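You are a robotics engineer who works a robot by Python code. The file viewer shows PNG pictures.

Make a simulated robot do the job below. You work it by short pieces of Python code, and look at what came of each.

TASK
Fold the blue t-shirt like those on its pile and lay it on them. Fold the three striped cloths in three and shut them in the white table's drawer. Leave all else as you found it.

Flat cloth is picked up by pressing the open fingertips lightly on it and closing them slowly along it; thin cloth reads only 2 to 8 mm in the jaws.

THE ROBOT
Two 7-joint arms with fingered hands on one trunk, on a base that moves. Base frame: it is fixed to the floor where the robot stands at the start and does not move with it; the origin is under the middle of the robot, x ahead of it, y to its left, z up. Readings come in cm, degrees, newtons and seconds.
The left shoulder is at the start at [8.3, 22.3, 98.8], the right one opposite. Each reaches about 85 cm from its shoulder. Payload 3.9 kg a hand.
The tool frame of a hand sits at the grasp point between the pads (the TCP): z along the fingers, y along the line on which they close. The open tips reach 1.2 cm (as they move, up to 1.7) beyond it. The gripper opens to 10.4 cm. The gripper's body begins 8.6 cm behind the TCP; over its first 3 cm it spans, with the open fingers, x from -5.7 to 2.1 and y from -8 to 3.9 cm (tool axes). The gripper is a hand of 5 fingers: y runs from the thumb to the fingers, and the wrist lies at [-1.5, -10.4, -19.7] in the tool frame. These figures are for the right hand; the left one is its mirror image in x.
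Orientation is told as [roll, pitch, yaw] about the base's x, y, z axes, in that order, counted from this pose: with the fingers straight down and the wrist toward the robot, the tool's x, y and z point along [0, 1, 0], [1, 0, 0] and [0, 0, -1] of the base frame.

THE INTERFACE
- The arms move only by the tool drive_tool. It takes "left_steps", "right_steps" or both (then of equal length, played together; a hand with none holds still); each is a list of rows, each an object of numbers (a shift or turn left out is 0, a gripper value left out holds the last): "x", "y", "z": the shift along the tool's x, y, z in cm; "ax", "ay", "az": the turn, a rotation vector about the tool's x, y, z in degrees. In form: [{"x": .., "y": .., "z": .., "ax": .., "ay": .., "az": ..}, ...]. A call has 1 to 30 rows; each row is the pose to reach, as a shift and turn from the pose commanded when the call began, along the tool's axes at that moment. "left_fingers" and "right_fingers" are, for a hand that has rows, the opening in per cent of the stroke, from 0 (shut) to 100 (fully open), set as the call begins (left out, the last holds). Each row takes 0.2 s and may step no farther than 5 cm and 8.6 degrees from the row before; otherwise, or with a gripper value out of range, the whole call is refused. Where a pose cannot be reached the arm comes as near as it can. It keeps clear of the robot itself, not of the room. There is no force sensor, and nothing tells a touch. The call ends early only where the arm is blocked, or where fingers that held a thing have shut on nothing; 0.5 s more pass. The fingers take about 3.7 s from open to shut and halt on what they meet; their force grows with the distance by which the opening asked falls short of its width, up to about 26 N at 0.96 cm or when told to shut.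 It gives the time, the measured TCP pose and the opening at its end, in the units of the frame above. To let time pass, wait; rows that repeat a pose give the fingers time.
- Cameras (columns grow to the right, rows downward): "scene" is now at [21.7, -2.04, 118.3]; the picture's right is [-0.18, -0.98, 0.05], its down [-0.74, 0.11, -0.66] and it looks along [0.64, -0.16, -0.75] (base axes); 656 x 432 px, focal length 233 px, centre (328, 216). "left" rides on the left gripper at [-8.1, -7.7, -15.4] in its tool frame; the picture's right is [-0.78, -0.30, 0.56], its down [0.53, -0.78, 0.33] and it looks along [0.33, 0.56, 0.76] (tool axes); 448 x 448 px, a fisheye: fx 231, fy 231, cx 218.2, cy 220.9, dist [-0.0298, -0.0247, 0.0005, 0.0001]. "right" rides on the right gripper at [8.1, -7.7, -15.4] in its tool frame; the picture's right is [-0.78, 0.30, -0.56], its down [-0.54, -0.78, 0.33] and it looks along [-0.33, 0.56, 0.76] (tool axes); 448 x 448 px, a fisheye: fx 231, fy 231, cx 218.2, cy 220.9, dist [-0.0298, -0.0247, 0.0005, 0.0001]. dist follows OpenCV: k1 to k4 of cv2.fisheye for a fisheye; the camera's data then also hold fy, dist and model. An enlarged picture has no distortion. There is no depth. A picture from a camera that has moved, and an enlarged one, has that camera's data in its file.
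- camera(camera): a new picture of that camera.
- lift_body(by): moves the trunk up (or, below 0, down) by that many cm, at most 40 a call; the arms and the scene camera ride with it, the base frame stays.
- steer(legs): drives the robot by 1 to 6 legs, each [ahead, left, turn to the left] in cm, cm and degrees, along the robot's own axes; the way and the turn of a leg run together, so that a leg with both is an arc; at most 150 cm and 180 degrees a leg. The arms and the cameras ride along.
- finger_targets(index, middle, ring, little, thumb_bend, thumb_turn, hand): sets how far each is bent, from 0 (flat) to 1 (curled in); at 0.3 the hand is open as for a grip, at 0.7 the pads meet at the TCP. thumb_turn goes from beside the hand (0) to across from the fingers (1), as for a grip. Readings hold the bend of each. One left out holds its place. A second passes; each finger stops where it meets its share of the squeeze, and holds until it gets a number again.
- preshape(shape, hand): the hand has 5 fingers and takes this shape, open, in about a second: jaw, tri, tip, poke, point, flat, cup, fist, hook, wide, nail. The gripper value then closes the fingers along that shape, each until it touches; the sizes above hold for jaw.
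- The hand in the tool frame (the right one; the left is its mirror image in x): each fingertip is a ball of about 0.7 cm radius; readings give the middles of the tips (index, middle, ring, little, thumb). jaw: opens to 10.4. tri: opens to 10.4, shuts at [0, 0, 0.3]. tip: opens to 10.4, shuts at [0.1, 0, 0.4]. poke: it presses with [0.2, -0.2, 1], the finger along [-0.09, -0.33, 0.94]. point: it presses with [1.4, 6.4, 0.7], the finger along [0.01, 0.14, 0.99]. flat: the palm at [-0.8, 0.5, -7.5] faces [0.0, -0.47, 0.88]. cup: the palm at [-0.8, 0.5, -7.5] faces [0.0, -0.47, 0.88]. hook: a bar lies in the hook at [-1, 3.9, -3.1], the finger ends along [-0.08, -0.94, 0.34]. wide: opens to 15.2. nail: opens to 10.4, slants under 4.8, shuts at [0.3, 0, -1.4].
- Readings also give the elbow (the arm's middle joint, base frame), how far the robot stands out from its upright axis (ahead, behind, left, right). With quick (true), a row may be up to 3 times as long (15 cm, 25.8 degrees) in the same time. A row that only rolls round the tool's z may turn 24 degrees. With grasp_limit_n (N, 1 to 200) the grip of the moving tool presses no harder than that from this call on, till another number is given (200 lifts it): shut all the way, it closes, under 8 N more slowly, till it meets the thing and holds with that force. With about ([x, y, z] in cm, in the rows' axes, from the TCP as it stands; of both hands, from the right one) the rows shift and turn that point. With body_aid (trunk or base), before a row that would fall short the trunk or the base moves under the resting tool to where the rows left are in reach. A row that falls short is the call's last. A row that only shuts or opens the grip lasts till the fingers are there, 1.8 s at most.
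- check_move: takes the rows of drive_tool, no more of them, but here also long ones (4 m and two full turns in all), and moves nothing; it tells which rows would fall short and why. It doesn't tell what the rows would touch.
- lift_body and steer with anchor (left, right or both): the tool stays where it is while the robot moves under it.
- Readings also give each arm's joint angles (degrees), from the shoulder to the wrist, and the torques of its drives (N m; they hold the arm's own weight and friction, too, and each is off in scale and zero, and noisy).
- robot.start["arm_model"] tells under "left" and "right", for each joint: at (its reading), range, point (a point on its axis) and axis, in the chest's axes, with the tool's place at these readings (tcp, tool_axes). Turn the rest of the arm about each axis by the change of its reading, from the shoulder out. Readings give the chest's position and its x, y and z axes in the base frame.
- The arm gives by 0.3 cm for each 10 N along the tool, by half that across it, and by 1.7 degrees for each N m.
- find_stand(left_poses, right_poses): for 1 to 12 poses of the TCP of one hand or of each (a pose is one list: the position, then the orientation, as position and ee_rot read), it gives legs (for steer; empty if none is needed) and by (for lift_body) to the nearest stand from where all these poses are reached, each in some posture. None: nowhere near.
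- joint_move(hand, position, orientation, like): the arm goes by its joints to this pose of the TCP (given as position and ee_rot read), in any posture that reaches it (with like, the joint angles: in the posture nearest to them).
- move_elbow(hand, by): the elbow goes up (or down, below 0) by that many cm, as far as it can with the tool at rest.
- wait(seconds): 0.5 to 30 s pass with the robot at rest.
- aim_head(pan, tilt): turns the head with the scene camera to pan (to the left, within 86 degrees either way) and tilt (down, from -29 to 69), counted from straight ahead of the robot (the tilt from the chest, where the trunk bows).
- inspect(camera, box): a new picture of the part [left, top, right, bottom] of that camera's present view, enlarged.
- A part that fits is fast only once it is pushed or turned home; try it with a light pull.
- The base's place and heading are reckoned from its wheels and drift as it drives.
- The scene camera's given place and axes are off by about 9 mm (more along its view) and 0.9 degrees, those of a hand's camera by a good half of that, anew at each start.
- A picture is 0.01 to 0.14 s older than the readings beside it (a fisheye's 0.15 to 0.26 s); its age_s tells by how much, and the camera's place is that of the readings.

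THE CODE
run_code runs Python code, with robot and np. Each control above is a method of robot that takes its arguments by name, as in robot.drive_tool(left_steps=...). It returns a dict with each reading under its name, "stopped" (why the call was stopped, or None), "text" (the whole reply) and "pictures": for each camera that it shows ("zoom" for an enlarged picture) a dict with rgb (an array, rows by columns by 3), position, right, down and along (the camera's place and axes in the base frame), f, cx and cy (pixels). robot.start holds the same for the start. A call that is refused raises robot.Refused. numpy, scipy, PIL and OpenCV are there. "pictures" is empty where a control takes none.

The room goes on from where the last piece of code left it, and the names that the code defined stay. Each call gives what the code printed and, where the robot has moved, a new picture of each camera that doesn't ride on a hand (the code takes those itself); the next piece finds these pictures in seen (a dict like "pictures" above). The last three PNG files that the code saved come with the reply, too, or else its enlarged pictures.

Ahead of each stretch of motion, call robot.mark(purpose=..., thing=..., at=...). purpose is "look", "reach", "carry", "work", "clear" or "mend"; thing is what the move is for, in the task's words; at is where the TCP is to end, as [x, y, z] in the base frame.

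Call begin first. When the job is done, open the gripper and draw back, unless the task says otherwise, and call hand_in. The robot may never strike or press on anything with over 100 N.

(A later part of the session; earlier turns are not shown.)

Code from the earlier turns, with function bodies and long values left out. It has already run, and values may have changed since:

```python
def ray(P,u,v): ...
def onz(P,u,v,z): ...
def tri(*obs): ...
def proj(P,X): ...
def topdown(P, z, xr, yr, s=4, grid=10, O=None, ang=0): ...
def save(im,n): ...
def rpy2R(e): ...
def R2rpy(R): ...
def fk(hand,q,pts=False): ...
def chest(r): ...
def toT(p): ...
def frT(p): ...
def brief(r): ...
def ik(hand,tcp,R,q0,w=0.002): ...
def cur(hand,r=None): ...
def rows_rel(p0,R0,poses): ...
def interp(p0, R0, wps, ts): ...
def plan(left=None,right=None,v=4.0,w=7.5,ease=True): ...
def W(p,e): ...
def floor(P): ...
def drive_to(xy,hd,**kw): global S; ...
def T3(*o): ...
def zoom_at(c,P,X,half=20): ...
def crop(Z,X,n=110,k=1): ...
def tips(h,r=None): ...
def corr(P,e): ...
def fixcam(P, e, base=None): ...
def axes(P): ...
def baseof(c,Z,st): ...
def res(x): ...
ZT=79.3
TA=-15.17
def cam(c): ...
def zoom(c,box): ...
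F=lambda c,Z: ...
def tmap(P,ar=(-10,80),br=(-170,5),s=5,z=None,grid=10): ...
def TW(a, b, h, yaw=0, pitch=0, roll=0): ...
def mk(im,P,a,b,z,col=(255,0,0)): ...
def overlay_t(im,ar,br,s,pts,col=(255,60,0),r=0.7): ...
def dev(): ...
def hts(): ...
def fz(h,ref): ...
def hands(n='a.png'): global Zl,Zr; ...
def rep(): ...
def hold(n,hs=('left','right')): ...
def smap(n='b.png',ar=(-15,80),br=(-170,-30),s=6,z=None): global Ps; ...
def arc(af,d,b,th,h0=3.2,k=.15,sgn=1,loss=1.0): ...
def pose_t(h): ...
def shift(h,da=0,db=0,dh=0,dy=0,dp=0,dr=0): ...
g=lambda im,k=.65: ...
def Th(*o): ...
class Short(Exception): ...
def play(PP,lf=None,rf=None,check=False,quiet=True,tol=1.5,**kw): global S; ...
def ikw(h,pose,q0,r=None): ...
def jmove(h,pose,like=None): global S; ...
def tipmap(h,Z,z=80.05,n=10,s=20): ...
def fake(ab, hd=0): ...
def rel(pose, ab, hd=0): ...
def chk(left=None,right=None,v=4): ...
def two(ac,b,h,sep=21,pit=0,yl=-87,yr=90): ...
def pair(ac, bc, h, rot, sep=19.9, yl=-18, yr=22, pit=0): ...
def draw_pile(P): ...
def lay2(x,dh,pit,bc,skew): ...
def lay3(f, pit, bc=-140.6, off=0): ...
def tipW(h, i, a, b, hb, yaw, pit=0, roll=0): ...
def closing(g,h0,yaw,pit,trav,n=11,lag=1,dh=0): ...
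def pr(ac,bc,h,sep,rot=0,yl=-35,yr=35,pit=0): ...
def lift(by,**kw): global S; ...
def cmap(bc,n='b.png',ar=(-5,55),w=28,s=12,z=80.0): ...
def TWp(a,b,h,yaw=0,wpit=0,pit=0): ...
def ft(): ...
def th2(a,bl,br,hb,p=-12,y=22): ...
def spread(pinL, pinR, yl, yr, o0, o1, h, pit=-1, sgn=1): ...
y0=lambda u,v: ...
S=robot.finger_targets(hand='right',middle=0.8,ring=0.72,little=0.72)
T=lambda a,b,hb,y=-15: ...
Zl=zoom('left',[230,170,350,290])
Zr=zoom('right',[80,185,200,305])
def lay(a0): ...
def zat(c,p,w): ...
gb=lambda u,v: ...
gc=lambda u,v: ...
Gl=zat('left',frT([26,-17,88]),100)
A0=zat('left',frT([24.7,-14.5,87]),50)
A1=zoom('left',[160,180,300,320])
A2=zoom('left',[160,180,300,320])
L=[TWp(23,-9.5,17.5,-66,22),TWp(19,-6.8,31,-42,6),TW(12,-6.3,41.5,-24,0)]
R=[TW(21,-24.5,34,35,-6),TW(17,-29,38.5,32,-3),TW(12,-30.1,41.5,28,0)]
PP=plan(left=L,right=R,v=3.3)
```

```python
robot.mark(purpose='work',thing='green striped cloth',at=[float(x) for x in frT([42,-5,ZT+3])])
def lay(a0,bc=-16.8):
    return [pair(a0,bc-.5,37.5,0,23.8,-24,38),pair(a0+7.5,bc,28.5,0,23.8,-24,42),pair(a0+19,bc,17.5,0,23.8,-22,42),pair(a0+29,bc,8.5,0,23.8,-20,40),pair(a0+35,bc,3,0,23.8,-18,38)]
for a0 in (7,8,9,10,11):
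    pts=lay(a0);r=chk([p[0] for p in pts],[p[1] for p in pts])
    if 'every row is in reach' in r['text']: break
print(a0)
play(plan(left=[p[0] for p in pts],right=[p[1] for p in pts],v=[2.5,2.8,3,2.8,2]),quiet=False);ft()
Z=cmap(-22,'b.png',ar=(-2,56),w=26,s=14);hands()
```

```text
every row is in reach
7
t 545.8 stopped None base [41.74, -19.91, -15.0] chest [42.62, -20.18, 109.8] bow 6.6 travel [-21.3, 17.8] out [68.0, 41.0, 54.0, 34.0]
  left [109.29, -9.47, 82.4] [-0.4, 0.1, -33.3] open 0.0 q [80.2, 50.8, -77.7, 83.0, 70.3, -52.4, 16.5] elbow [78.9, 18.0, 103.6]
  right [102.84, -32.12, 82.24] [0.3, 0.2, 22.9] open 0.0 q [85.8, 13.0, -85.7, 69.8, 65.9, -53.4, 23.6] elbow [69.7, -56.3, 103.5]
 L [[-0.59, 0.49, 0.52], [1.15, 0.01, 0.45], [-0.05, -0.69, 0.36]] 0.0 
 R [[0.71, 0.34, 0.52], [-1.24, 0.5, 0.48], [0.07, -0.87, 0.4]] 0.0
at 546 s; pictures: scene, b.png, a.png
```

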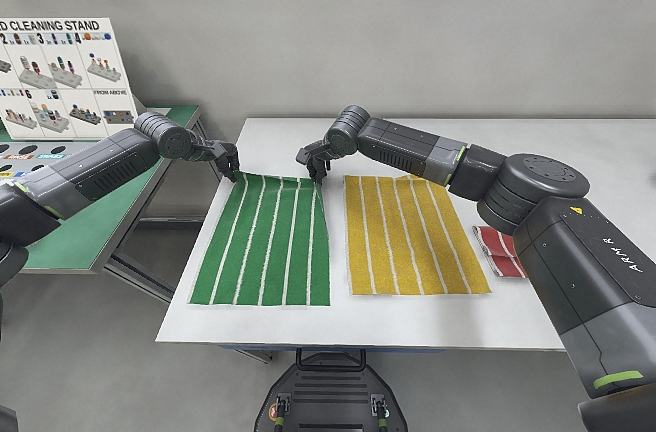

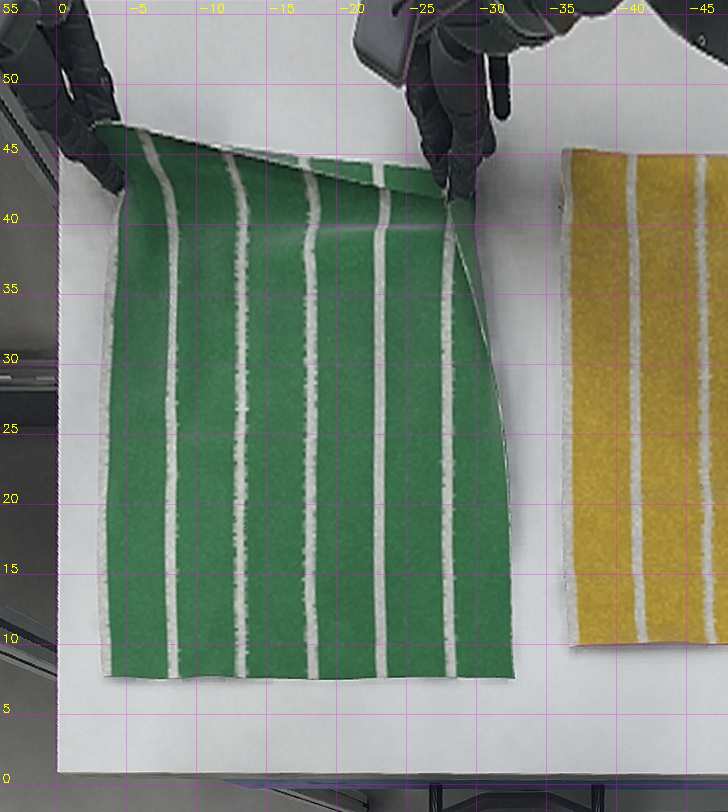

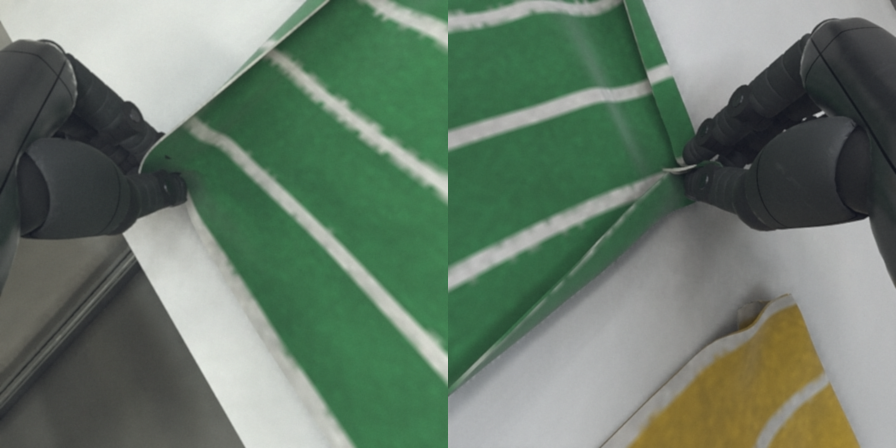

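```python
robot.mark(purpose='clear',thing='green striped cloth',at=[float(x) for x in frT([45,-5,ZT+9])])
L=[TWp(42.3,-4.9,2.9,-18,18)];R=[TWp(42.2,-29.2,3,55,14)]
r=chk(L,R)
L2=[TWp(43.6,-4.9,3,-18,20),TWp(46,-4.8,3.6,-18,15),TWp(48,-4.8,9,-18,0)]
R2=[TWp(43,-29.5,3.1,57,14),TWp(44.5,-30.5,3.8,55,10),TWp(45.5,-31.5,9,45,0)]
r=chk(L+L2,R+R2)
```

```text
every row is in reach
every row is in reach
at 546 s; pictures: scene
```

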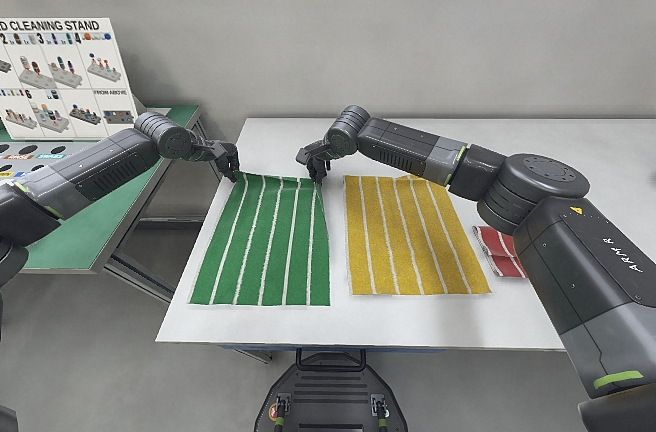

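```python
play(plan(left=L,right=R,v=1.5,w=5))
play(plan(left=L2,right=R2,v=[.35,.8,2],w=5),lf=45,rf=45);ft()
Z=cmap(-22,'b.png',ar=(-2,56),w=26,s=14);hands()
```

```text
L [[-0.59, 3.09, 0.46], [1.1, 3.17, 0.38], [-0.03, -3.13, 0.31]] 4.65 
 R [[0.59, 3.02, 0.4], [-1.13, 3.0, 0.43], [-0.03, -3.14, 0.34]] 4.62
at 551 s; pictures: scene, b.png, a.png
```

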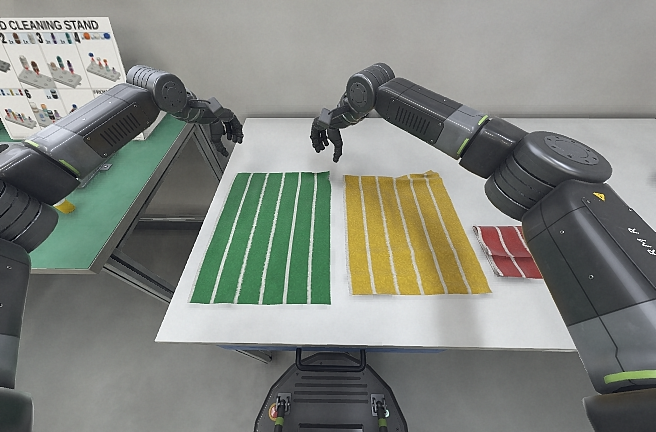

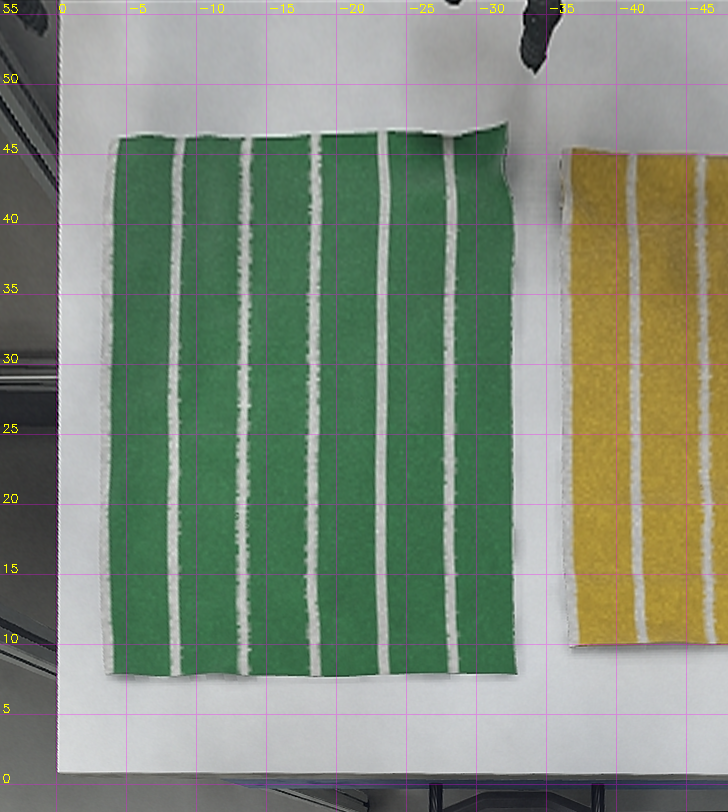

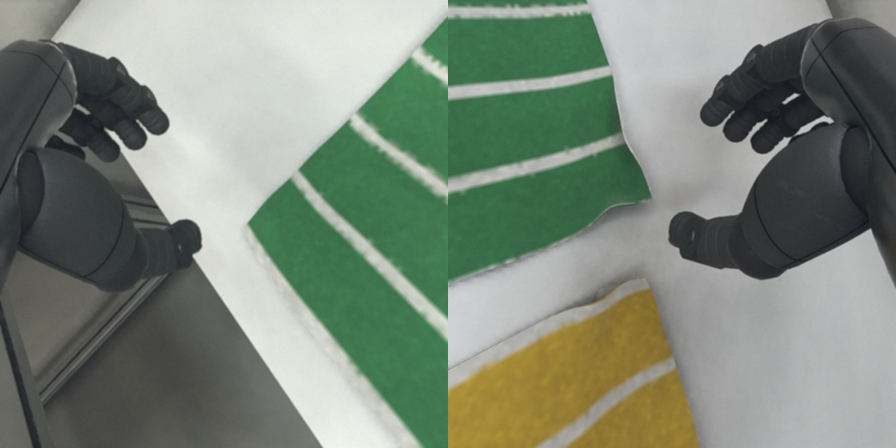

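```python
D0=zoom('scene',[205,330,455,400]);save(D0['rgb'],'b.png')
robot.mark(purpose='reach',thing="white table's drawer",at=[float(x) for x in frT([-3.5,-33,69])])
drive_to(frT([-65,-18]),TA)
D1=zat('scene',frT([0,-33,70]),110);save(D1['rgb'],'a.png')
print(pose_t('left'),pose_t('right'))
```

```text
t 553.9 stopped None base [2.64, 6.16, -15.4] chest [3.1, 6.16, 109.74] bow 6.7 travel [-21.4, 17.8] out [75.0, 41.0, 50.0, 35.0]
  left [75.64, 15.14, 88.25] [0.0, -0.2, -33.4] open 4.65 q [88.3, 41.7, -76.7, 66.0, 77.3, -57.5, 6.2] elbow [42.6, 39.4, 106.1]
  right [65.87, -9.87, 88.11] [0.2, 0.2, 29.6] open 4.62 q [91.0, 12.9, -81.5, 59.8, 80.9, -56.6, 1.5] elbow [30.4, -30.2, 106.5]
[np.float64(3.194786366509881), np.float64(9.807789764894162), np.float64(8.950000000000003), np.float64(-18.229999999999993), np.float64(-0.2000000000000003), np.float64(0.0)] [np.float64(0.3099486338208397), np.float64(-16.88735419905654), np.float64(8.810000000000002), np.float64(44.77), np.float64(0.2000000000000003), np.float64(0.2000000000000003)]
at 554 s; pictures: scene, b.png, a.png
```

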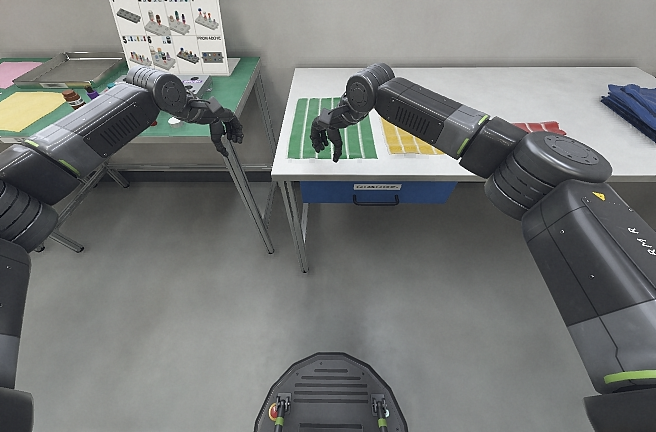

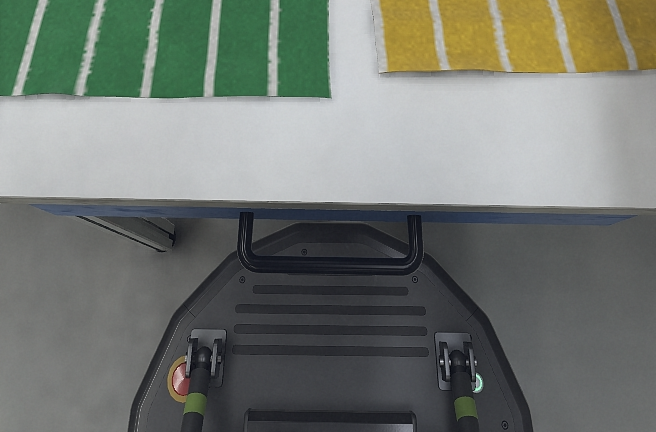

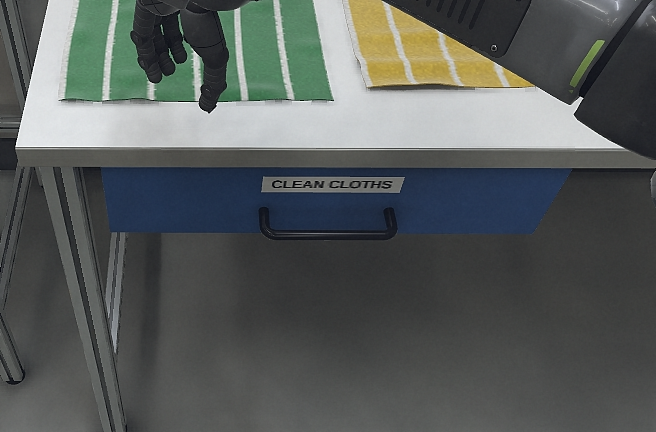

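```python
print('green near corners',toT(onz(D1,59,100,80)).round(1),toT(onz(D1,333,100,80)).round(1),' before',toT(onz(D0,331,97,80)).round(1))
print('yellow',toT(onz(D1,367,87,80)).round(1),toT(onz(D0,379,72,80)).round(1))
print('edge',toT(onz(D1,16,148,80)).round(1),toT(onz(D1,500,149,80)).round(1),toT(onz(D0,330,203,80)).round(1))
def T3(*o):
    x,e=tri(*o);return toT(x).round(1),e
print('bar L',T3((D0,256,264),(D1,273,235)),'bar R',T3((D0,405,266),(D1,385,235)))
print('front bottom L',T3((D0,58,215),(D1,110,232)),'R',T3((D0,610,225),(D1,533,234)))
```

```text
green near corners [ 7.9 -3.5 80. ] [  7.8 -32.7  80. ]  before [  7.9 -32.9  80. ]
yellow [ 10.  -36.6  80. ] [  9.9 -36.7  80. ]
edge [ 0.5 -0.  80. ] [  0.3 -48.4  80. ] [  0.7 -32.9  80. ]
bar L (array([ -2.3, -26.7,  69.6]), [0.17, 0.17]) bar R (array([ -2.3, -38.9,  69.7]), [0.05, 0.05])
front bottom L (array([ 1.4, -8.2, 65.7]), [0.17, 0.17]) R (array([  1.3, -57.6,  65.6]), [0.07, 0.07])
at 554 s; pictures: none, as the robot has not moved
```

```python
def HW(a,b,z,y=0,p=-60): return TW(a,b,z-ZT,y,p)
for y,p in [(0,-60),(0,-50),(0,-70),(10,-55)]:
    print(y,p,end=' ')
    chk(right=[HW(-9,-24,86,25,-25),HW(-10,-31.5,75,y,p),HW(-2,-31.5,70.1,y,p),HW(-32,-31.5,70.1,y,p),HW(-38,-31.5,70.1,y,p)])
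```

```text
0 -60 every row is in reach
0 -50 every row is in reach
0 -70 every row is in reach
10 -55 every row is in reach
at 554 s; pictures: scene
```

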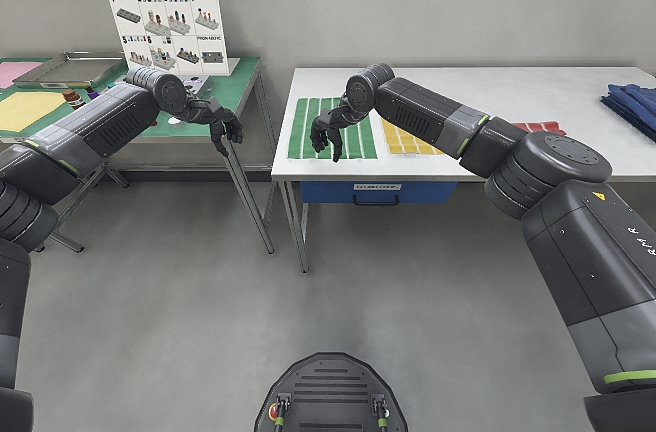

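```python
robot.mark(purpose='reach',thing="white table's drawer",at=[float(x) for x in frT([-2,-31.5,70.1])])
play(plan(right=[HW(-8,-23,87,25,-22),HW(-11,-29,79,8,-48),HW(-8.5,-31.5,74,0,-60)],v=4),rf=40,grasp_limit_n=200,quiet=False)
Dr=zat('right',frT([-2.3,-32,70]),95);D2=zat('scene',frT([-2.3,-32,70]),60)
save(g(Dr['rgb']),'a.png');save(g(D2['rgb']),'b.png')
print(proj(Dr,np.array([frT([-2.3,b,69.7]) for b in(-26.7,-32.8,-38.9)])).round(0),proj(Dr,np.array([frT([-2.3,b,70.2]) for b in(-26.7,-32.8,-38.9)])).round(0))
```

```text
t 557.3 stopped None base [2.64, 6.16, -15.4] chest [3.0, 6.09, 109.77] bow 6.6 travel [-21.4, 17.8] out [75.0, 41.0, 50.0, 46.0]
  left [75.66, 15.07, 88.26] [0.0, -0.1, -33.4] open 4.65 q [88.2, 41.4, -76.7, 65.5, 77.4, -57.4, 5.9] elbow [42.6, 39.2, 106.1]
  right [53.67, -21.71, 74.02] [0.5, -59.8, -15.5] open 4.32 q [39.1, 34.5, -77.8, 93.3, -65.4, -65.6, 113.8] elbow [11.1, -36.9, 85.9]
[[179. 136.]
 [267. 183.]
 [340. 222.]] [[184. 128.]
 [271. 176.]
 [344. 216.]]
at 557 s; pictures: scene, a.png, b.png
```

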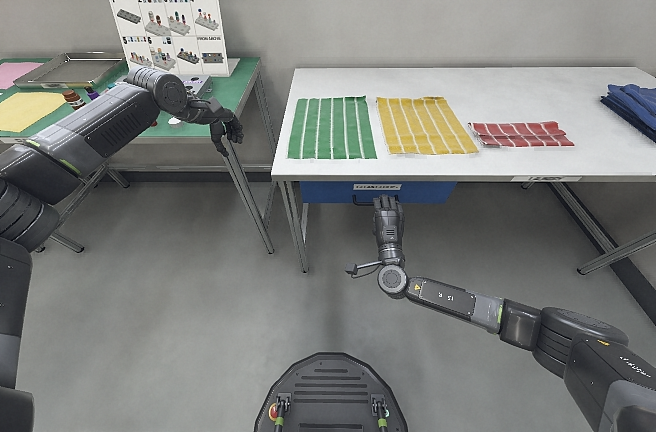

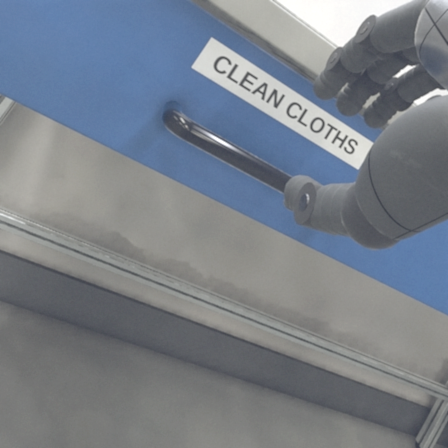

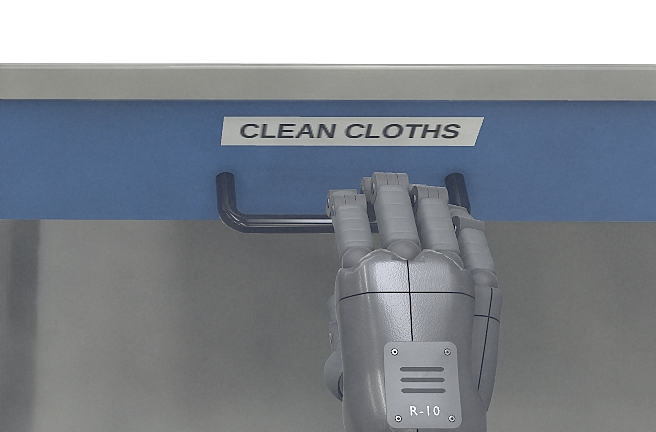

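```python
play(plan(right=[HW(-1.9,-31.5,70.05)],v=2))
play(hold(4,('right',)),rf=0,grasp_limit_n=200);ft();print(dev())
ref=S
robot.mark(purpose='work',thing="white table's drawer",at=[float(x) for x in frT([-26,-31.5,70.05])])
play(plan(right=[HW(-26,-31.5,70.05)],v=2.2),quiet=False);ft();print(dev(),fz('right',ref))
D2=zat('scene',frT([-12,-33,70]),130);save(D2['rgb'],'b.png')
```

```text
L [[-0.59, 3.09, 0.46], [1.1, 3.17, 0.38], [-0.03, -3.13, 0.31]] 4.65 
 R [[0.68, 0.35, 0.34], [-0.98, 0.43, 0.17], [-0.06, -1.03, 0.19]] 0.23
{'left': array([ 0.04, -0.1 ,  0.01]), 'right': array([ 0.17, -0.11, -0.17])}
t 564.4 stopped None base [2.64, 6.16, -15.4] chest [3.03, 6.11, 109.74] bow 6.6 travel [-21.4, 17.8] out [75.0, 41.0, 50.0, 48.0]
  left [75.69, 15.09, 88.22] [0.0, -0.1, -33.4] open 4.65 q [88.3, 41.4, -76.7, 65.4, 77.5, -57.5, 5.8] elbow [42.6, 39.2, 106.1]
  right [36.83, -17.12, 69.88] [-1.1, -60.1, -14.2] open 0.23 q [21.8, 39.8, -86.5, 105.8, -81.8, -83.1, 112.9] elbow [2.4, -37.1, 83.9]
 L [[-0.59, 3.09, 0.46], [1.1, 3.17, 0.38], [-0.03, -3.13, 0.31]] 4.65 
 R [[0.14, 0.2, 0.19], [-0.95, 0.27, 0.23], [0.12, -1.06, 0.24]] 0.23
{'left': array([ 0.05, -0.05, -0.03]), 'right': array([ 0.18, -0.03, -0.17])} [-23.   -2.9   6.2]
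at 564 s; pictures: scene, b.png
```

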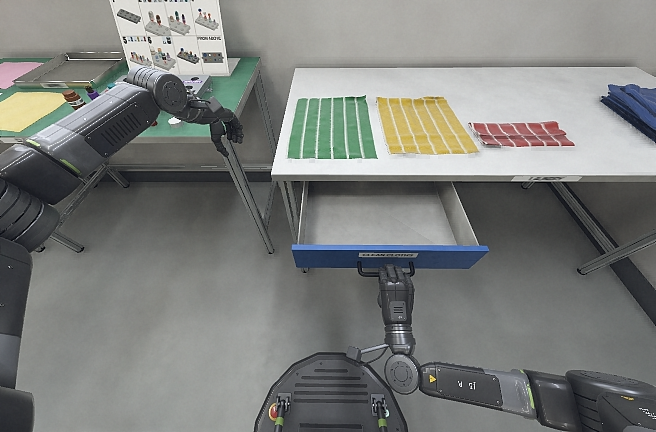

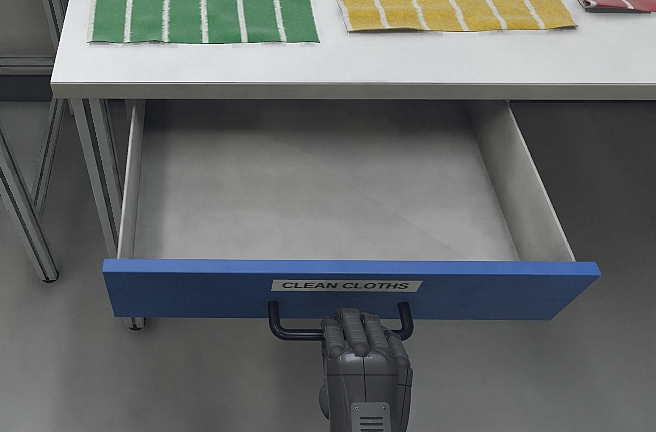

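```python
Pr=cam('right');save(g(Pr['rgb']),'a.png')
Dl=zat('left',frT([-5,-33,68]),90);save(g(Dl['rgb']),'c.png')
for z in (66.5,67,67.5):
    print(z,[toT(onz(D2,u,v,z)).round(1)[:2] for u,v in [(140,258),(147,103),(520,260),(470,103)]])
print('front top',[toT(onz(D2,u,v,z)).round(1) for z in (75.5,76.5) for u,v in [(103,272),(600,275),(104,259)]])
print('side top',[toT(onz(D2,u,v,z)).round(1) for z in (74,75) for u,v in [(120,258),(137,101),(575,260),(507,101)]])
```

```text
66.5 [array([-15.5, -10.5]), array([10.6, -9.9]), array([-15.7, -56. ]), array([ 10.6, -57.2])]
67 [array([-15.8, -10.6]), array([ 10.1, -10. ]), array([-16. , -55.7]), array([ 10.1, -56.9])]
67.5 [array([-16.1, -10.6]), array([  9.6, -10. ]), array([-16.2, -55.4]), array([  9.6, -56.5])]
front top [array([-22.3,  -8. ,  75.5]), array([-22.5, -57.9,  75.5]), array([-20.8,  -7.9,  75.5]), array([-22.9,  -8.1,  76.5]), array([-23.1, -57.2,  76.5]), array([-21.4,  -8.1,  76.5])]
side top [array([-19.8,  -9.3,  74. ]), array([ 3.5, -9.5, 74. ]), array([-19.9, -57.2,  74. ]), array([  3.4, -57.3,  74. ]), array([-20.4,  -9.5,  75. ]), array([ 2.5, -9.7, 75. ]), array([-20.5, -56.4,  75. ]), array([  2.4, -56.5,  75. ])]
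at 564 s; pictures: a.png, c.png
```

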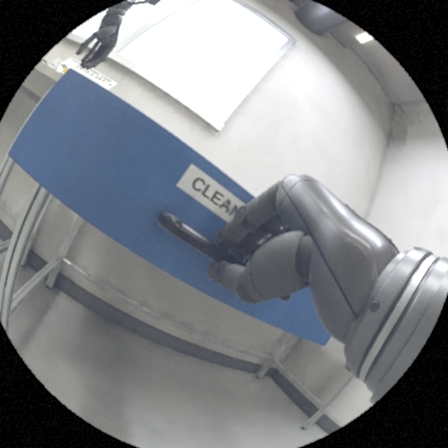

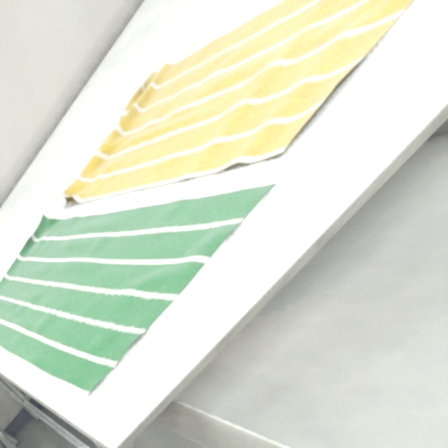

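```python
robot.mark(purpose='work',thing="white table's drawer",at=[float(x) for x in frT([-31.2,-31.5,70.05])])
for a in (-28.6,-31.2):
    play(plan(right=[HW(a,-31.5,70.05)],v=1.4));d=dev()['right'];print(a,d,S['right_fingertips'][0],S['right_opening'])
    if d[0]>.5: break
D2=zat('scene',frT([-12,-33,70]),140);save(D2['rgb'],'b.png')
print('front top',[toT(onz(D2,u,v,76.3)).round(1) for u,v in [(103,272)]])
```

```text
-28.6 [ 0.12 -0.09 -0.17] [0.64, 0.21, 0.34] 0.2
-31.2 [ 0.2  -0.09 -0.17] [0.64, 0.21, 0.34] 0.2
front top [array([-23.3,  -6.1,  76.3])]
at 566 s; pictures: scene, b.png
```

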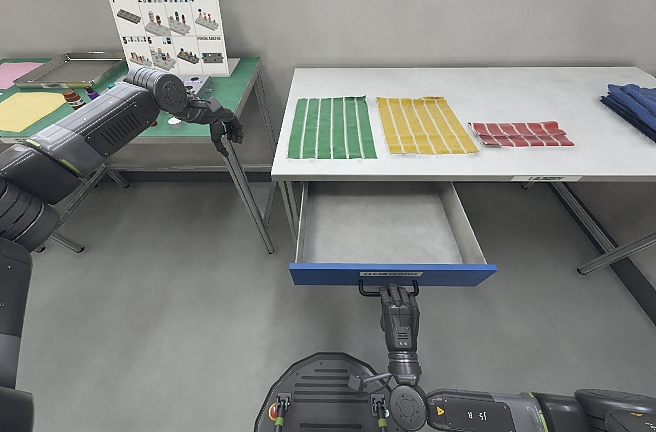

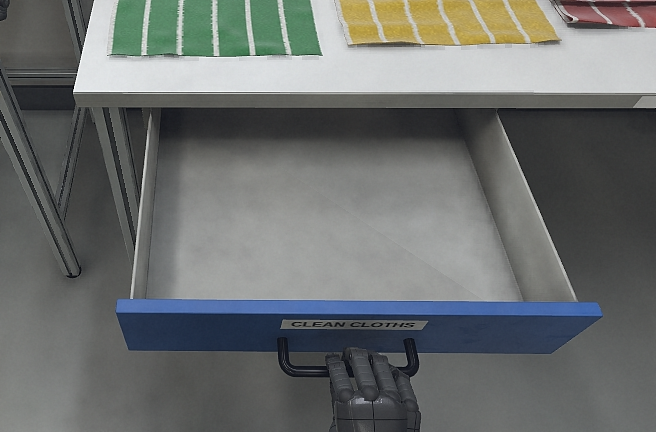

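```python
robot.mark(purpose='clear',thing="white table's drawer",at=[float(x) for x in frT([-35,-31.5,73])])
play(hold(4,('right',)),rf=42);ft()
robot.mark(purpose='reach',thing='green striped cloth',at=[float(x) for x in frT([20.4,-30.8,ZT+1.4])])
R=[HW(-35.8,-31.5,72.7),HW(-35,-31,82,2,-45),HW(-24,-28,90,8,-18),TW(1,-23,10,12,-1)]
L=[TW(2.5,8.5,9.2,-18,-1),TW(2,7,9.5,-16,-1),TW(1.5,5,10,-14,-1),TW(1,3,10,-12,-1)]
play(plan(left=L,right=R,v=[2.5,4,4.5,4.5]),lf=42,quiet=False)
drive_to(frT([-48,-26]),TA)
print(pose_t('left'),pose_t('right'))
Z=cmap(-22,'b.png',ar=(-2,52),w=26,s=14);hands()
```

```text
L [[-0.59, 3.09, 0.46], [1.1, 3.17, 0.38], [-0.03, -3.13, 0.31]] 4.65 
 R [[0.64, 2.92, 0.38], [-1.1, 2.95, 0.42], [0.03, -3.05, 0.33]] 4.36
Traceback (most recent call last):
  File "code205", line 7, in <module>
    play(plan(left=L,right=R,v=[2.5,4,4.5,4.5]),lf=42,quiet=False)
    ~~~~^^^^^^^^^^^^^^^^^^^^^^^^^^^^^^^^^^^^^^^^^^^^^^^^^^^^^^^^^^
  File "code33", line 11, in play
    if 'every row is in reach' not in r['text']: raise Short('NOT MOVED: '+r['text'].split('\nleft fingertips')[0].split('\nright fingertips')[0])
                                                 ^^^^^^^^^^^^^^^^^^^^^^^^^^^^^^^^^^^^^^^^^^^^^^^^^^^^^^^^^^^^^^^^^^^^^^^^^^^^^^^^^^^^^^^^^^^^^^^^^
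Short: NOT MOVED: right hand would fall short: row 5, 6, 7, 8, 9, 10, 11, 12, 13, 14 (row 5: joint 4 at its end (1 is at the shoulder); short by 0.7 cm and 1.0 degrees; another posture of the arm reaches the last pose; with body_aid the robot looks for a place from which the rows are in reach)
at 568 s; pictures: scene
```

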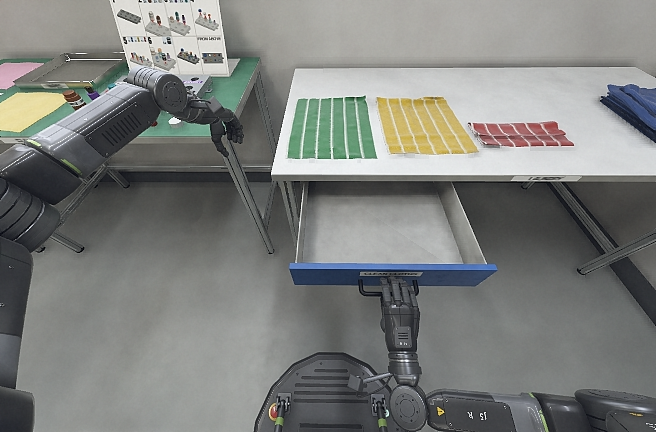

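```python
cands={'a':[HW(-35,-31.5,72.3),HW(-34.5,-29,78,-8,-58),HW(-29,-26,83,-8,-52),HW(-17,-24,88,0,-30),TW(1,-23,10,12,-1)],
'b':[HW(-35,-31.5,72.3),HW(-34.5,-27,78,-12,-55),HW(-27,-24,83,-12,-48),HW(-15,-23,88,0,-25),TW(1,-23,10,12,-1)]}
for k,R in cands.items(): print(k,end=' ');chk(right=R)
```

```text
a every row is in reach
b every row is in reach
at 568 s; pictures: scene
```

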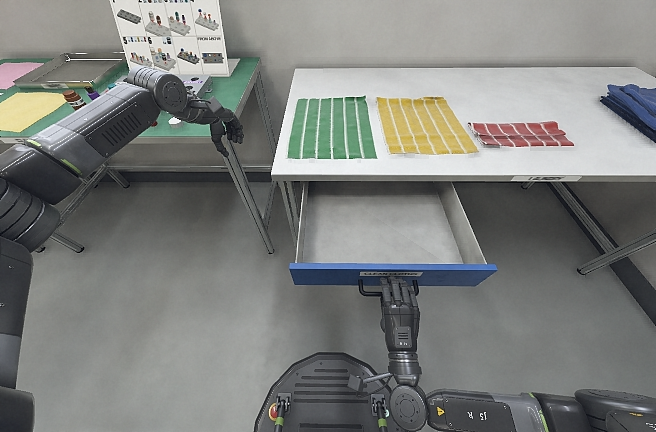

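```python
L=[TW(2.8,9,9.1,-18,-1),TW(2.5,8.5,9.2,-18,-1),TW(2,7,9.5,-16,-1),TW(1.5,5,10,-14,-1),TW(1,3,10,-12,-1)]
play(plan(left=L,right=cands['a'],v=[2.5,3.5,4,4.5,4.5]),lf=42,quiet=False)
drive_to(frT([-48,-26]),TA)
print(pose_t('left'),pose_t('right'))
Z=cmap(-22,'b.png',ar=(-2,52),w=26,s=14);hands()
```

```text
t 572.0 stopped None base [2.64, 6.16, -15.4] chest [3.1, 6.11, 109.77] bow 6.7 travel [-21.4, 17.8] out [73.0, 41.0, 49.0, 33.0]
  left [71.74, 9.05, 89.29] [-0.1, -0.9, -27.2] open 4.49 q [89.5, 39.8, -79.0, 78.7, 65.3, -61.4, 30.2] elbow [43.0, 38.3, 106.5]
  right [65.03, -16.02, 89.16] [-0.2, -1.1, -3.3] open 4.36 q [69.4, 7.7, -40.7, 72.7, 27.7, -83.9, 25.1] elbow [28.6, -27.3, 95.9]
t 574.2 stopped None base [16.86, -5.98, -15.1] chest [17.39, -6.13, 109.77] bow 6.7 travel [-21.4, 17.7] out [73.0, 41.0, 49.0, 33.0]
  left [86.02, -2.99, 89.3] [-0.1, -1.0, -27.0] open 4.52 q [89.5, 39.9, -79.0, 78.8, 65.3, -61.4, 30.2] elbow [57.2, 26.2, 106.5]
  right [79.35, -28.09, 89.27] [0.1, -0.9, -3.1] open 4.36 q [69.5, 7.6, -40.4, 72.6, 28.0, -84.0, 25.1] elbow [43.0, -39.5, 95.9]
[np.float64(17.95740959724129), np.float64(-4.974167322970398), np.float64(10.0), np.float64(-11.830000000000002), np.float64(-1.0000000000000013), np.float64(-0.09999999999999934)] [np.float64(18.088099708827816), np.float64(-30.94495514495866), np.float64(9.969999999999999), np.float64(12.070000000000002), np.float64(-0.8999999999999949), np.float64(0.10000000000000014)]
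at 574 s; pictures: scene, b.png, a.png
```

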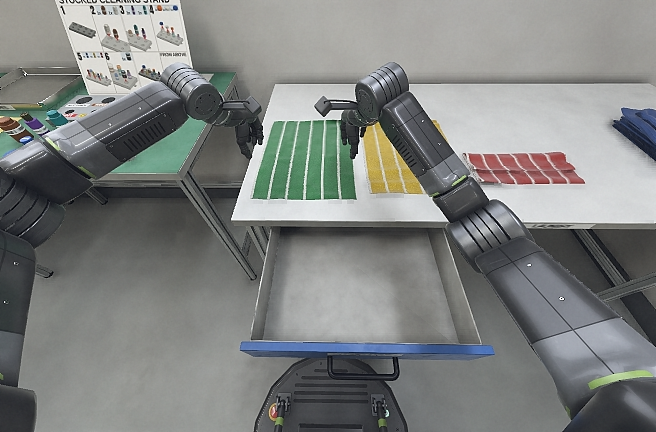

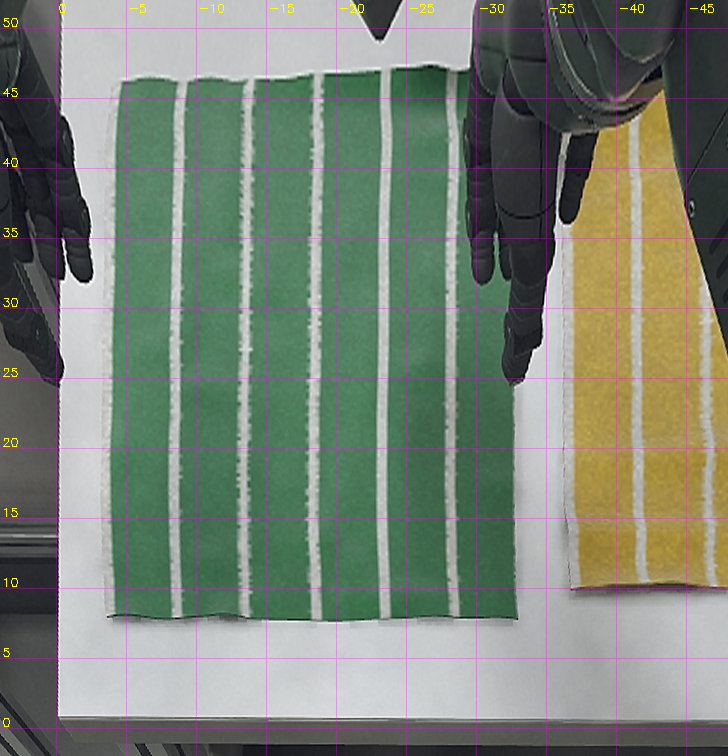

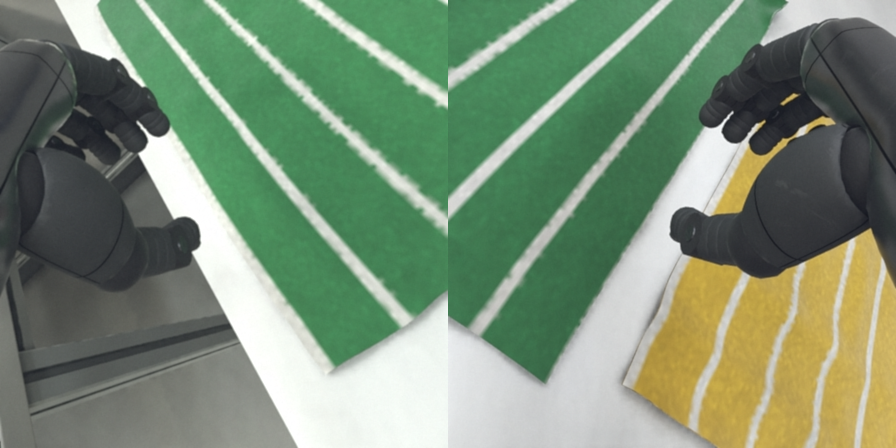

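```python
print(toT(onz(Zl,327,374,80.05)).round(1),toT(onz(Zr,98,383,80.05)).round(1))
robot.mark(purpose='reach',thing='green striped cloth',at=[float(x) for x in frT([20.6,-5.3,ZT+1.4])])
L=[TW(20.6,-5.3,4.2,-5,-1),TW(20.6,-5.3,1.4,-5,-1)]
R=[TW(20.6,-30.6,4.2,5,-1),TW(20.6,-30.6,1.4,5,-1)]
# reach for the later lay-down, checked first
P_=[pair(10,-25,20,0,25.3,-8,8),pair(-17,-33.2,16,0,25.3,-8,8),pair(-5,-33.2,1.5,0,25.3,-8,8),pair(-16,-33.2,-9.5,0,25.3,-8,8,-10)]
chk(L+[p[0] for p in P_],R+[p[1] for p in P_])
```

```text
[ 8.  -3.6 80. ] [  8. -33.  80.]
left hand would fall short: row 16 (row 16: joint 4 at its end (1 is at the shoulder); short by 1.1 cm and 0.0 degrees; another posture of the arm reaches the last pose; with body_aid the robot looks for a place from which the rows are in reach)
right hand would fall short: row 15, 16, 17, 18 (row 15: joint 4 at its end (1 is at the shoulder); short by 3.1 cm and 0.0 degrees; another posture of the arm reaches the last pose; with body_aid the robot looks for a place from which the rows are in reach)
at 574 s; pictures: scene
```

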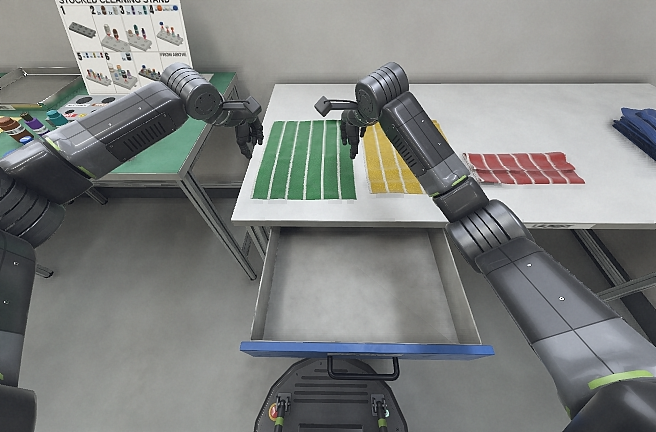

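```python
def pw(a,bc,h,sep,y,wp): return TWp(a,bc+sep/2,h,-y,wp),TWp(a,bc-sep/2,h,y,wp)
for y,wp in [(8,12),(8,20),(15,15),(20,10)]:
    print(y,wp,end=' ')
    P_=[pw(10,-25,20,25.3,y,0),pw(-17,-33.2,18,25.3,y,wp),pw(-17,-33.2,13.5,25.3,y,wp),pw(-5,-33.2,1.5,25.3,y,0),pw(-16,-33.2,-9.5,25.3,y,-10)]
    chk(L+[p[0] for p in P_],R+[p[1] for p in P_])
```

```text
8 12 right hand would fall short: row 16, 17, 18 (row 16: joint 4 at its end (1 is at the shoulder); short by 0.7 cm and 0.0 degrees; another posture of the arm reaches the last pose; with body_aid the robot looks for a place from which the rows are in reach)
8 20 every row is in reach
15 15 every row is in reach
20 10 right hand would fall short: row 16, 17, 18 (row 16: joint 4 at its end (1 is at the shoulder); short by 0.7 cm and 0.0 degrees; another posture of the arm reaches the last pose; with body_aid the robot looks for a place from which the rows are in reach)
at 574 s; pictures: scene
```

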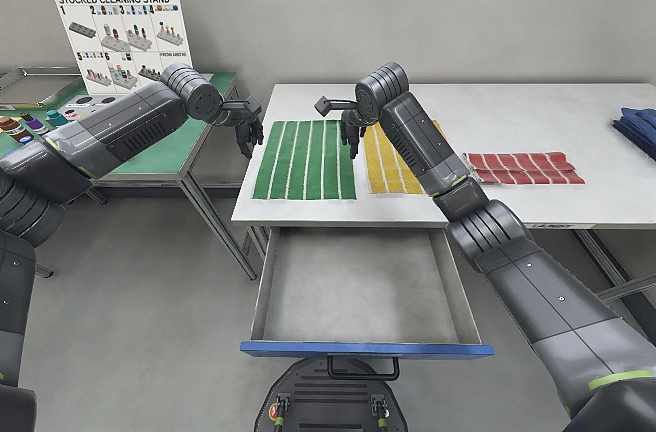

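```python
L=[TW(20.7,-5.5,4.2,-5,-1),TW(20.7,-5.5,1.4,-5,-1)]
R=[TW(20.7,-30.8,4.2,5,-1),TW(20.7,-30.8,1.4,5,-1)]
play(plan(left=L,right=R,v=[2.5,1.1]),lf=42,rf=42);print(hts(),dev())
hands('b.png')
if min(hts().values())>1.65:
    play(hold(7),lf=0,rf=0,grasp_limit_n=6);ft();print(hts())
    hands()
```

```text
{'left': 1.87, 'right': 1.98} {'left': array([-0.03, -0.  ,  0.47]), 'right': array([-0.02,  0.03,  0.58])}
 L [[-0.64, 0.09, 0.36], [1.12, 0.21, 0.45], [0.08, -1.3, 0.37]] 0.0 
 R [[0.6, -0.05, 0.23], [-1.07, -0.13, 0.43], [-0.09, -1.29, 0.28]] 0.0
{'left': 1.94, 'right': 2.0}
at 580 s; pictures: scene, b.png, a.png
```

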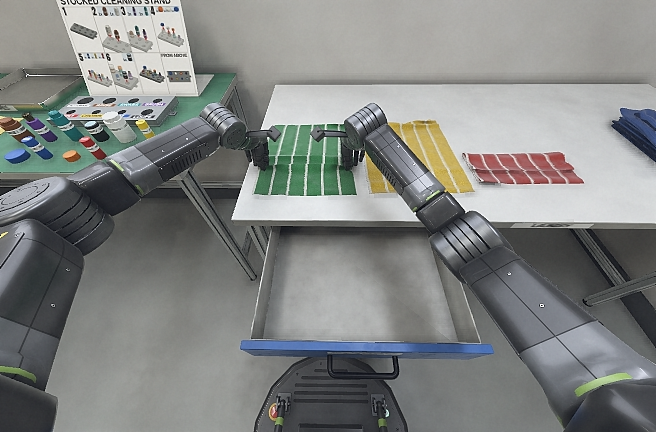

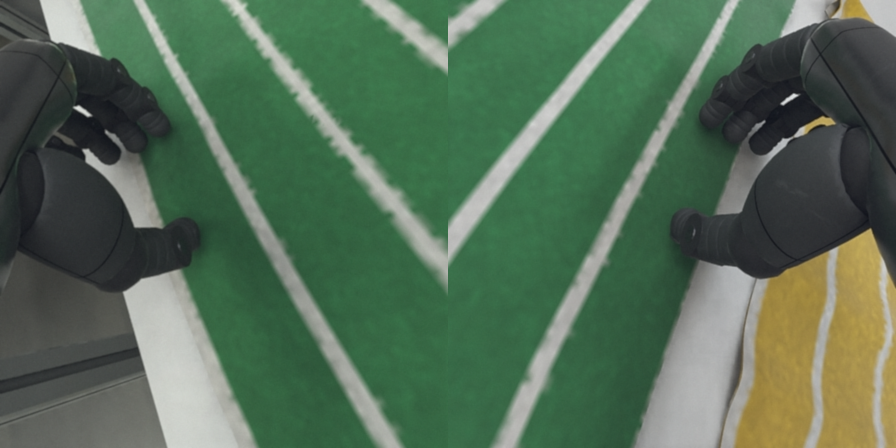

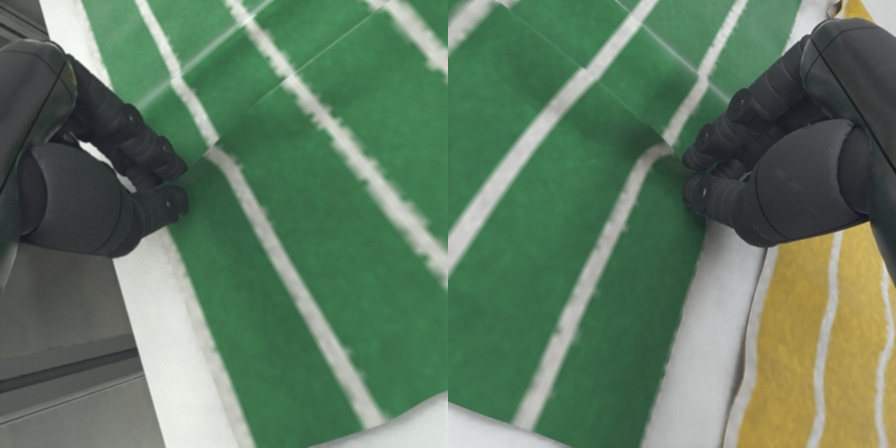

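```python
robot.mark(purpose='carry',thing='green striped cloth',at=[float(x) for x in frT([-15,-20.6,ZT+18])])
P_=[pw(20,-18.15,7,25.3,5,-1),pw(16,-18.3,18,25.3,6,0),pw(9,-20.5,28.5,25.3,8,3),pw(-6,-30.5,27,25.3,10,10),pw(-15,-33.2,18,25.3,12,17)]
play(plan(left=[p[0] for p in P_],right=[p[1] for p in P_],v=[2,3.5,3.5,3,2.5]),quiet=False);ft()
Hs=zat('scene',frT([-15,-33,82]),150);save(Hs['rgb'],'b.png')
Hl=zoom('left',[170,110,390,330]);Hr=zoom('right',[58,110,278,330]);save(np.hstack([g(Hl['rgb']),g(Hr['rgb'])]),'a.png')
```

```text
t 585.5 stopped None base [16.85, -5.97, -15.1] chest [17.18, -6.26, 109.77] bow 6.6 travel [-21.4, 17.7] out [40.0, 41.0, 46.0, 58.0]
  left [50.2, -9.42, 97.19] [-3.4, 16.8, -27.5] open 0.0 q [102.7, 33.3, -74.6, 130.9, 86.1, -96.3, 86.1] elbow [58.3, 22.7, 113.0]
  right [43.49, -33.86, 97.31] [3.6, 16.8, -2.7] open 0.0 q [93.3, 63.0, -62.2, 137.1, 90.8, -95.6, 62.1] elbow [23.5, -60.4, 109.4]
 L [[-0.64, 0.09, 0.36], [1.09, 0.12, 0.46], [-0.09, -1.21, 0.44]] 0.0 
 R [[0.51, 0.06, 0.31], [-1.24, -0.13, 0.44], [0.03, -1.21, 0.32]] 0.0
at 586 s; pictures: scene, b.png, a.png
```

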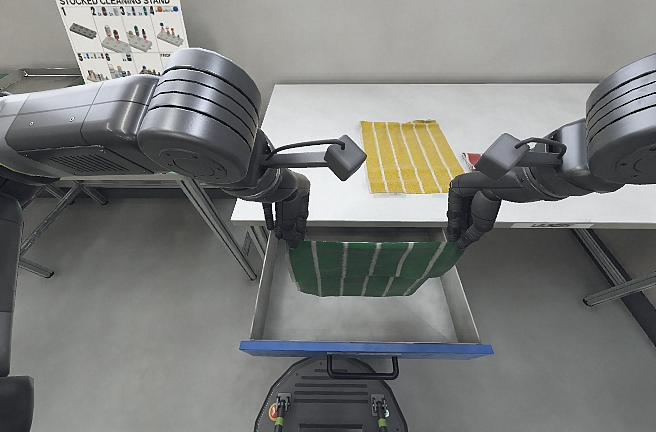

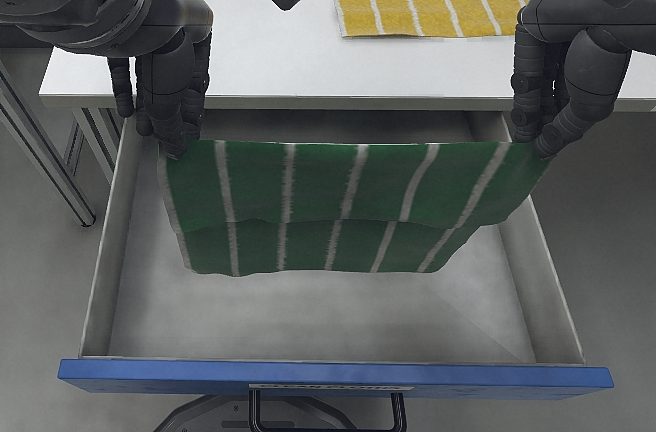

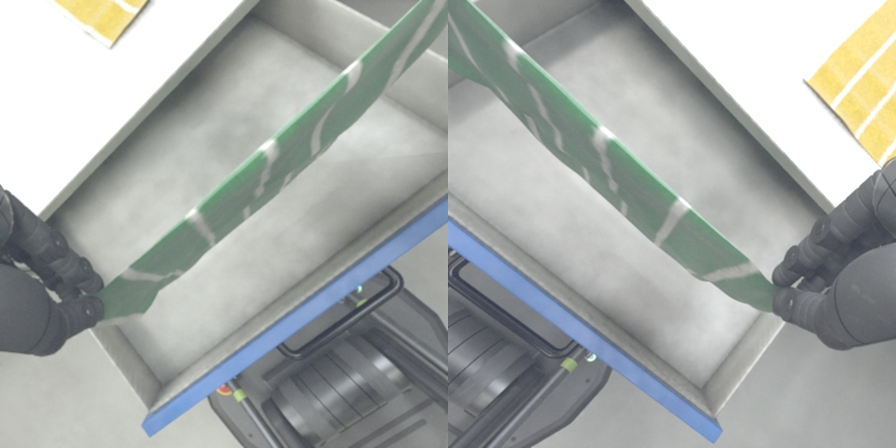

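```python
def line_pt(P,uv1,uv2,Q,uv):
    o,d1=ray(P,*uv1);_,d2=ray(P,*uv2);n=np.cross(d1,d2);q,e=ray(Q,*uv);return toT(q+e*np.dot(o-q,n)/np.dot(e,n)).round(1)
def on_a(P,u,v,a):
    o,d=ray(P,u,v);A0=toT(o);A1=toT(o+d);t=(a-A0[0])/(A1[0]-A0[0]);return (A0+t*(A1-A0)).round(1)
def on_b(P,u,v,b):
    o,d=ray(P,u,v);A0=toT(o);A1=toT(o+d);t=(b-A0[1])/(A1[1]-A0[1]);return (A0+t*(A1-A0)).round(1)
print('R junction from left cam',line_pt(Hs,(535,360),(497,226),Hl,(447,150)),line_pt(Hs,(535,360),(497,226),Hl,(270,18)))
print('L junction from right cam',line_pt(Hs,(108,355),(130,210),Hr,(100,20)),line_pt(Hs,(108,355),(130,210),Hr,(150,0)))
print('front corners',on_a(Hl,163,385,-26.4),on_a(Hr,255,390,-26.4))
print('front top',T3((Hs,58,378),(Hl,150,436)),T3((Hs,613,388),(Hr,269,443)))
for nm,pts in dict(low=[(187,268),(236,276),(281,270),(328,269),(374,271),(421,271),(438,270)],short=[(178,233),(231,222),(284,222),(343,219),(403,220),(459,226),(505,220)],crest=[(220,140),(290,143),(363,144),(434,143),(505,141)]).items():
    print(nm,[on_a(Hs,u,v,-15.5)[1:].tolist() for u,v in pts])
```

```text
R junction from left cam [-26.5 -64.3  49. ] [  0.3 -53.3  72.3]
L junction from right cam [ -4.2 -10.2  69. ] [ 3.9 -9.4 66.3]
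front corners [-26.4  -8.3  62.5] [-26.4 -56.9  64.3]
front top (array([-27.9,  -8. ,  75.5]), [0.05, 0.05]) (array([-28.2, -58.1,  75.2]), [0.06, 0.06])
low [[-17.8, 67.7], [-23.4, 64.7], [-28.8, 67.2], [-34.3, 67.7], [-39.8, 67.1], [-45.3, 67.2], [-47.1, 67.7]]
short [[-18.1, 78.9], [-23.6, 81.8], [-28.6, 81.9], [-34.1, 82.7], [-39.7, 82.6], [-45.4, 81.2], [-49.1, 82.7]]
crest [[-23.4, 97.0], [-28.4, 96.6], [-33.7, 96.5], [-38.7, 96.7], [-43.7, 97.0]]
at 586 s; pictures: none, as the robot has not moved
```

```python
A=zat('left',frT([-24,-10.5,70]),45);B=zat('right',frT([-24,-56,70]),45)
save(np.hstack([g(A['rgb']),g(B['rgb'])]),'a.png')
A2=zat('left',frT([-5,-56,70]),45);B2=zat('right',frT([-5,-10.5,70]),45)
save(np.hstack([g(A2['rgb']),g(B2['rgb'])]),'b.png')
Hs2=zat('scene',frT([-15,-33,78]),135);save(g(Hs2['rgb']),'c.png')
print(toT(Hs2['position']))
```

```text
[-34.23 -26.24 128.49]
at 587 s; pictures: a.png, b.png, c.png
```

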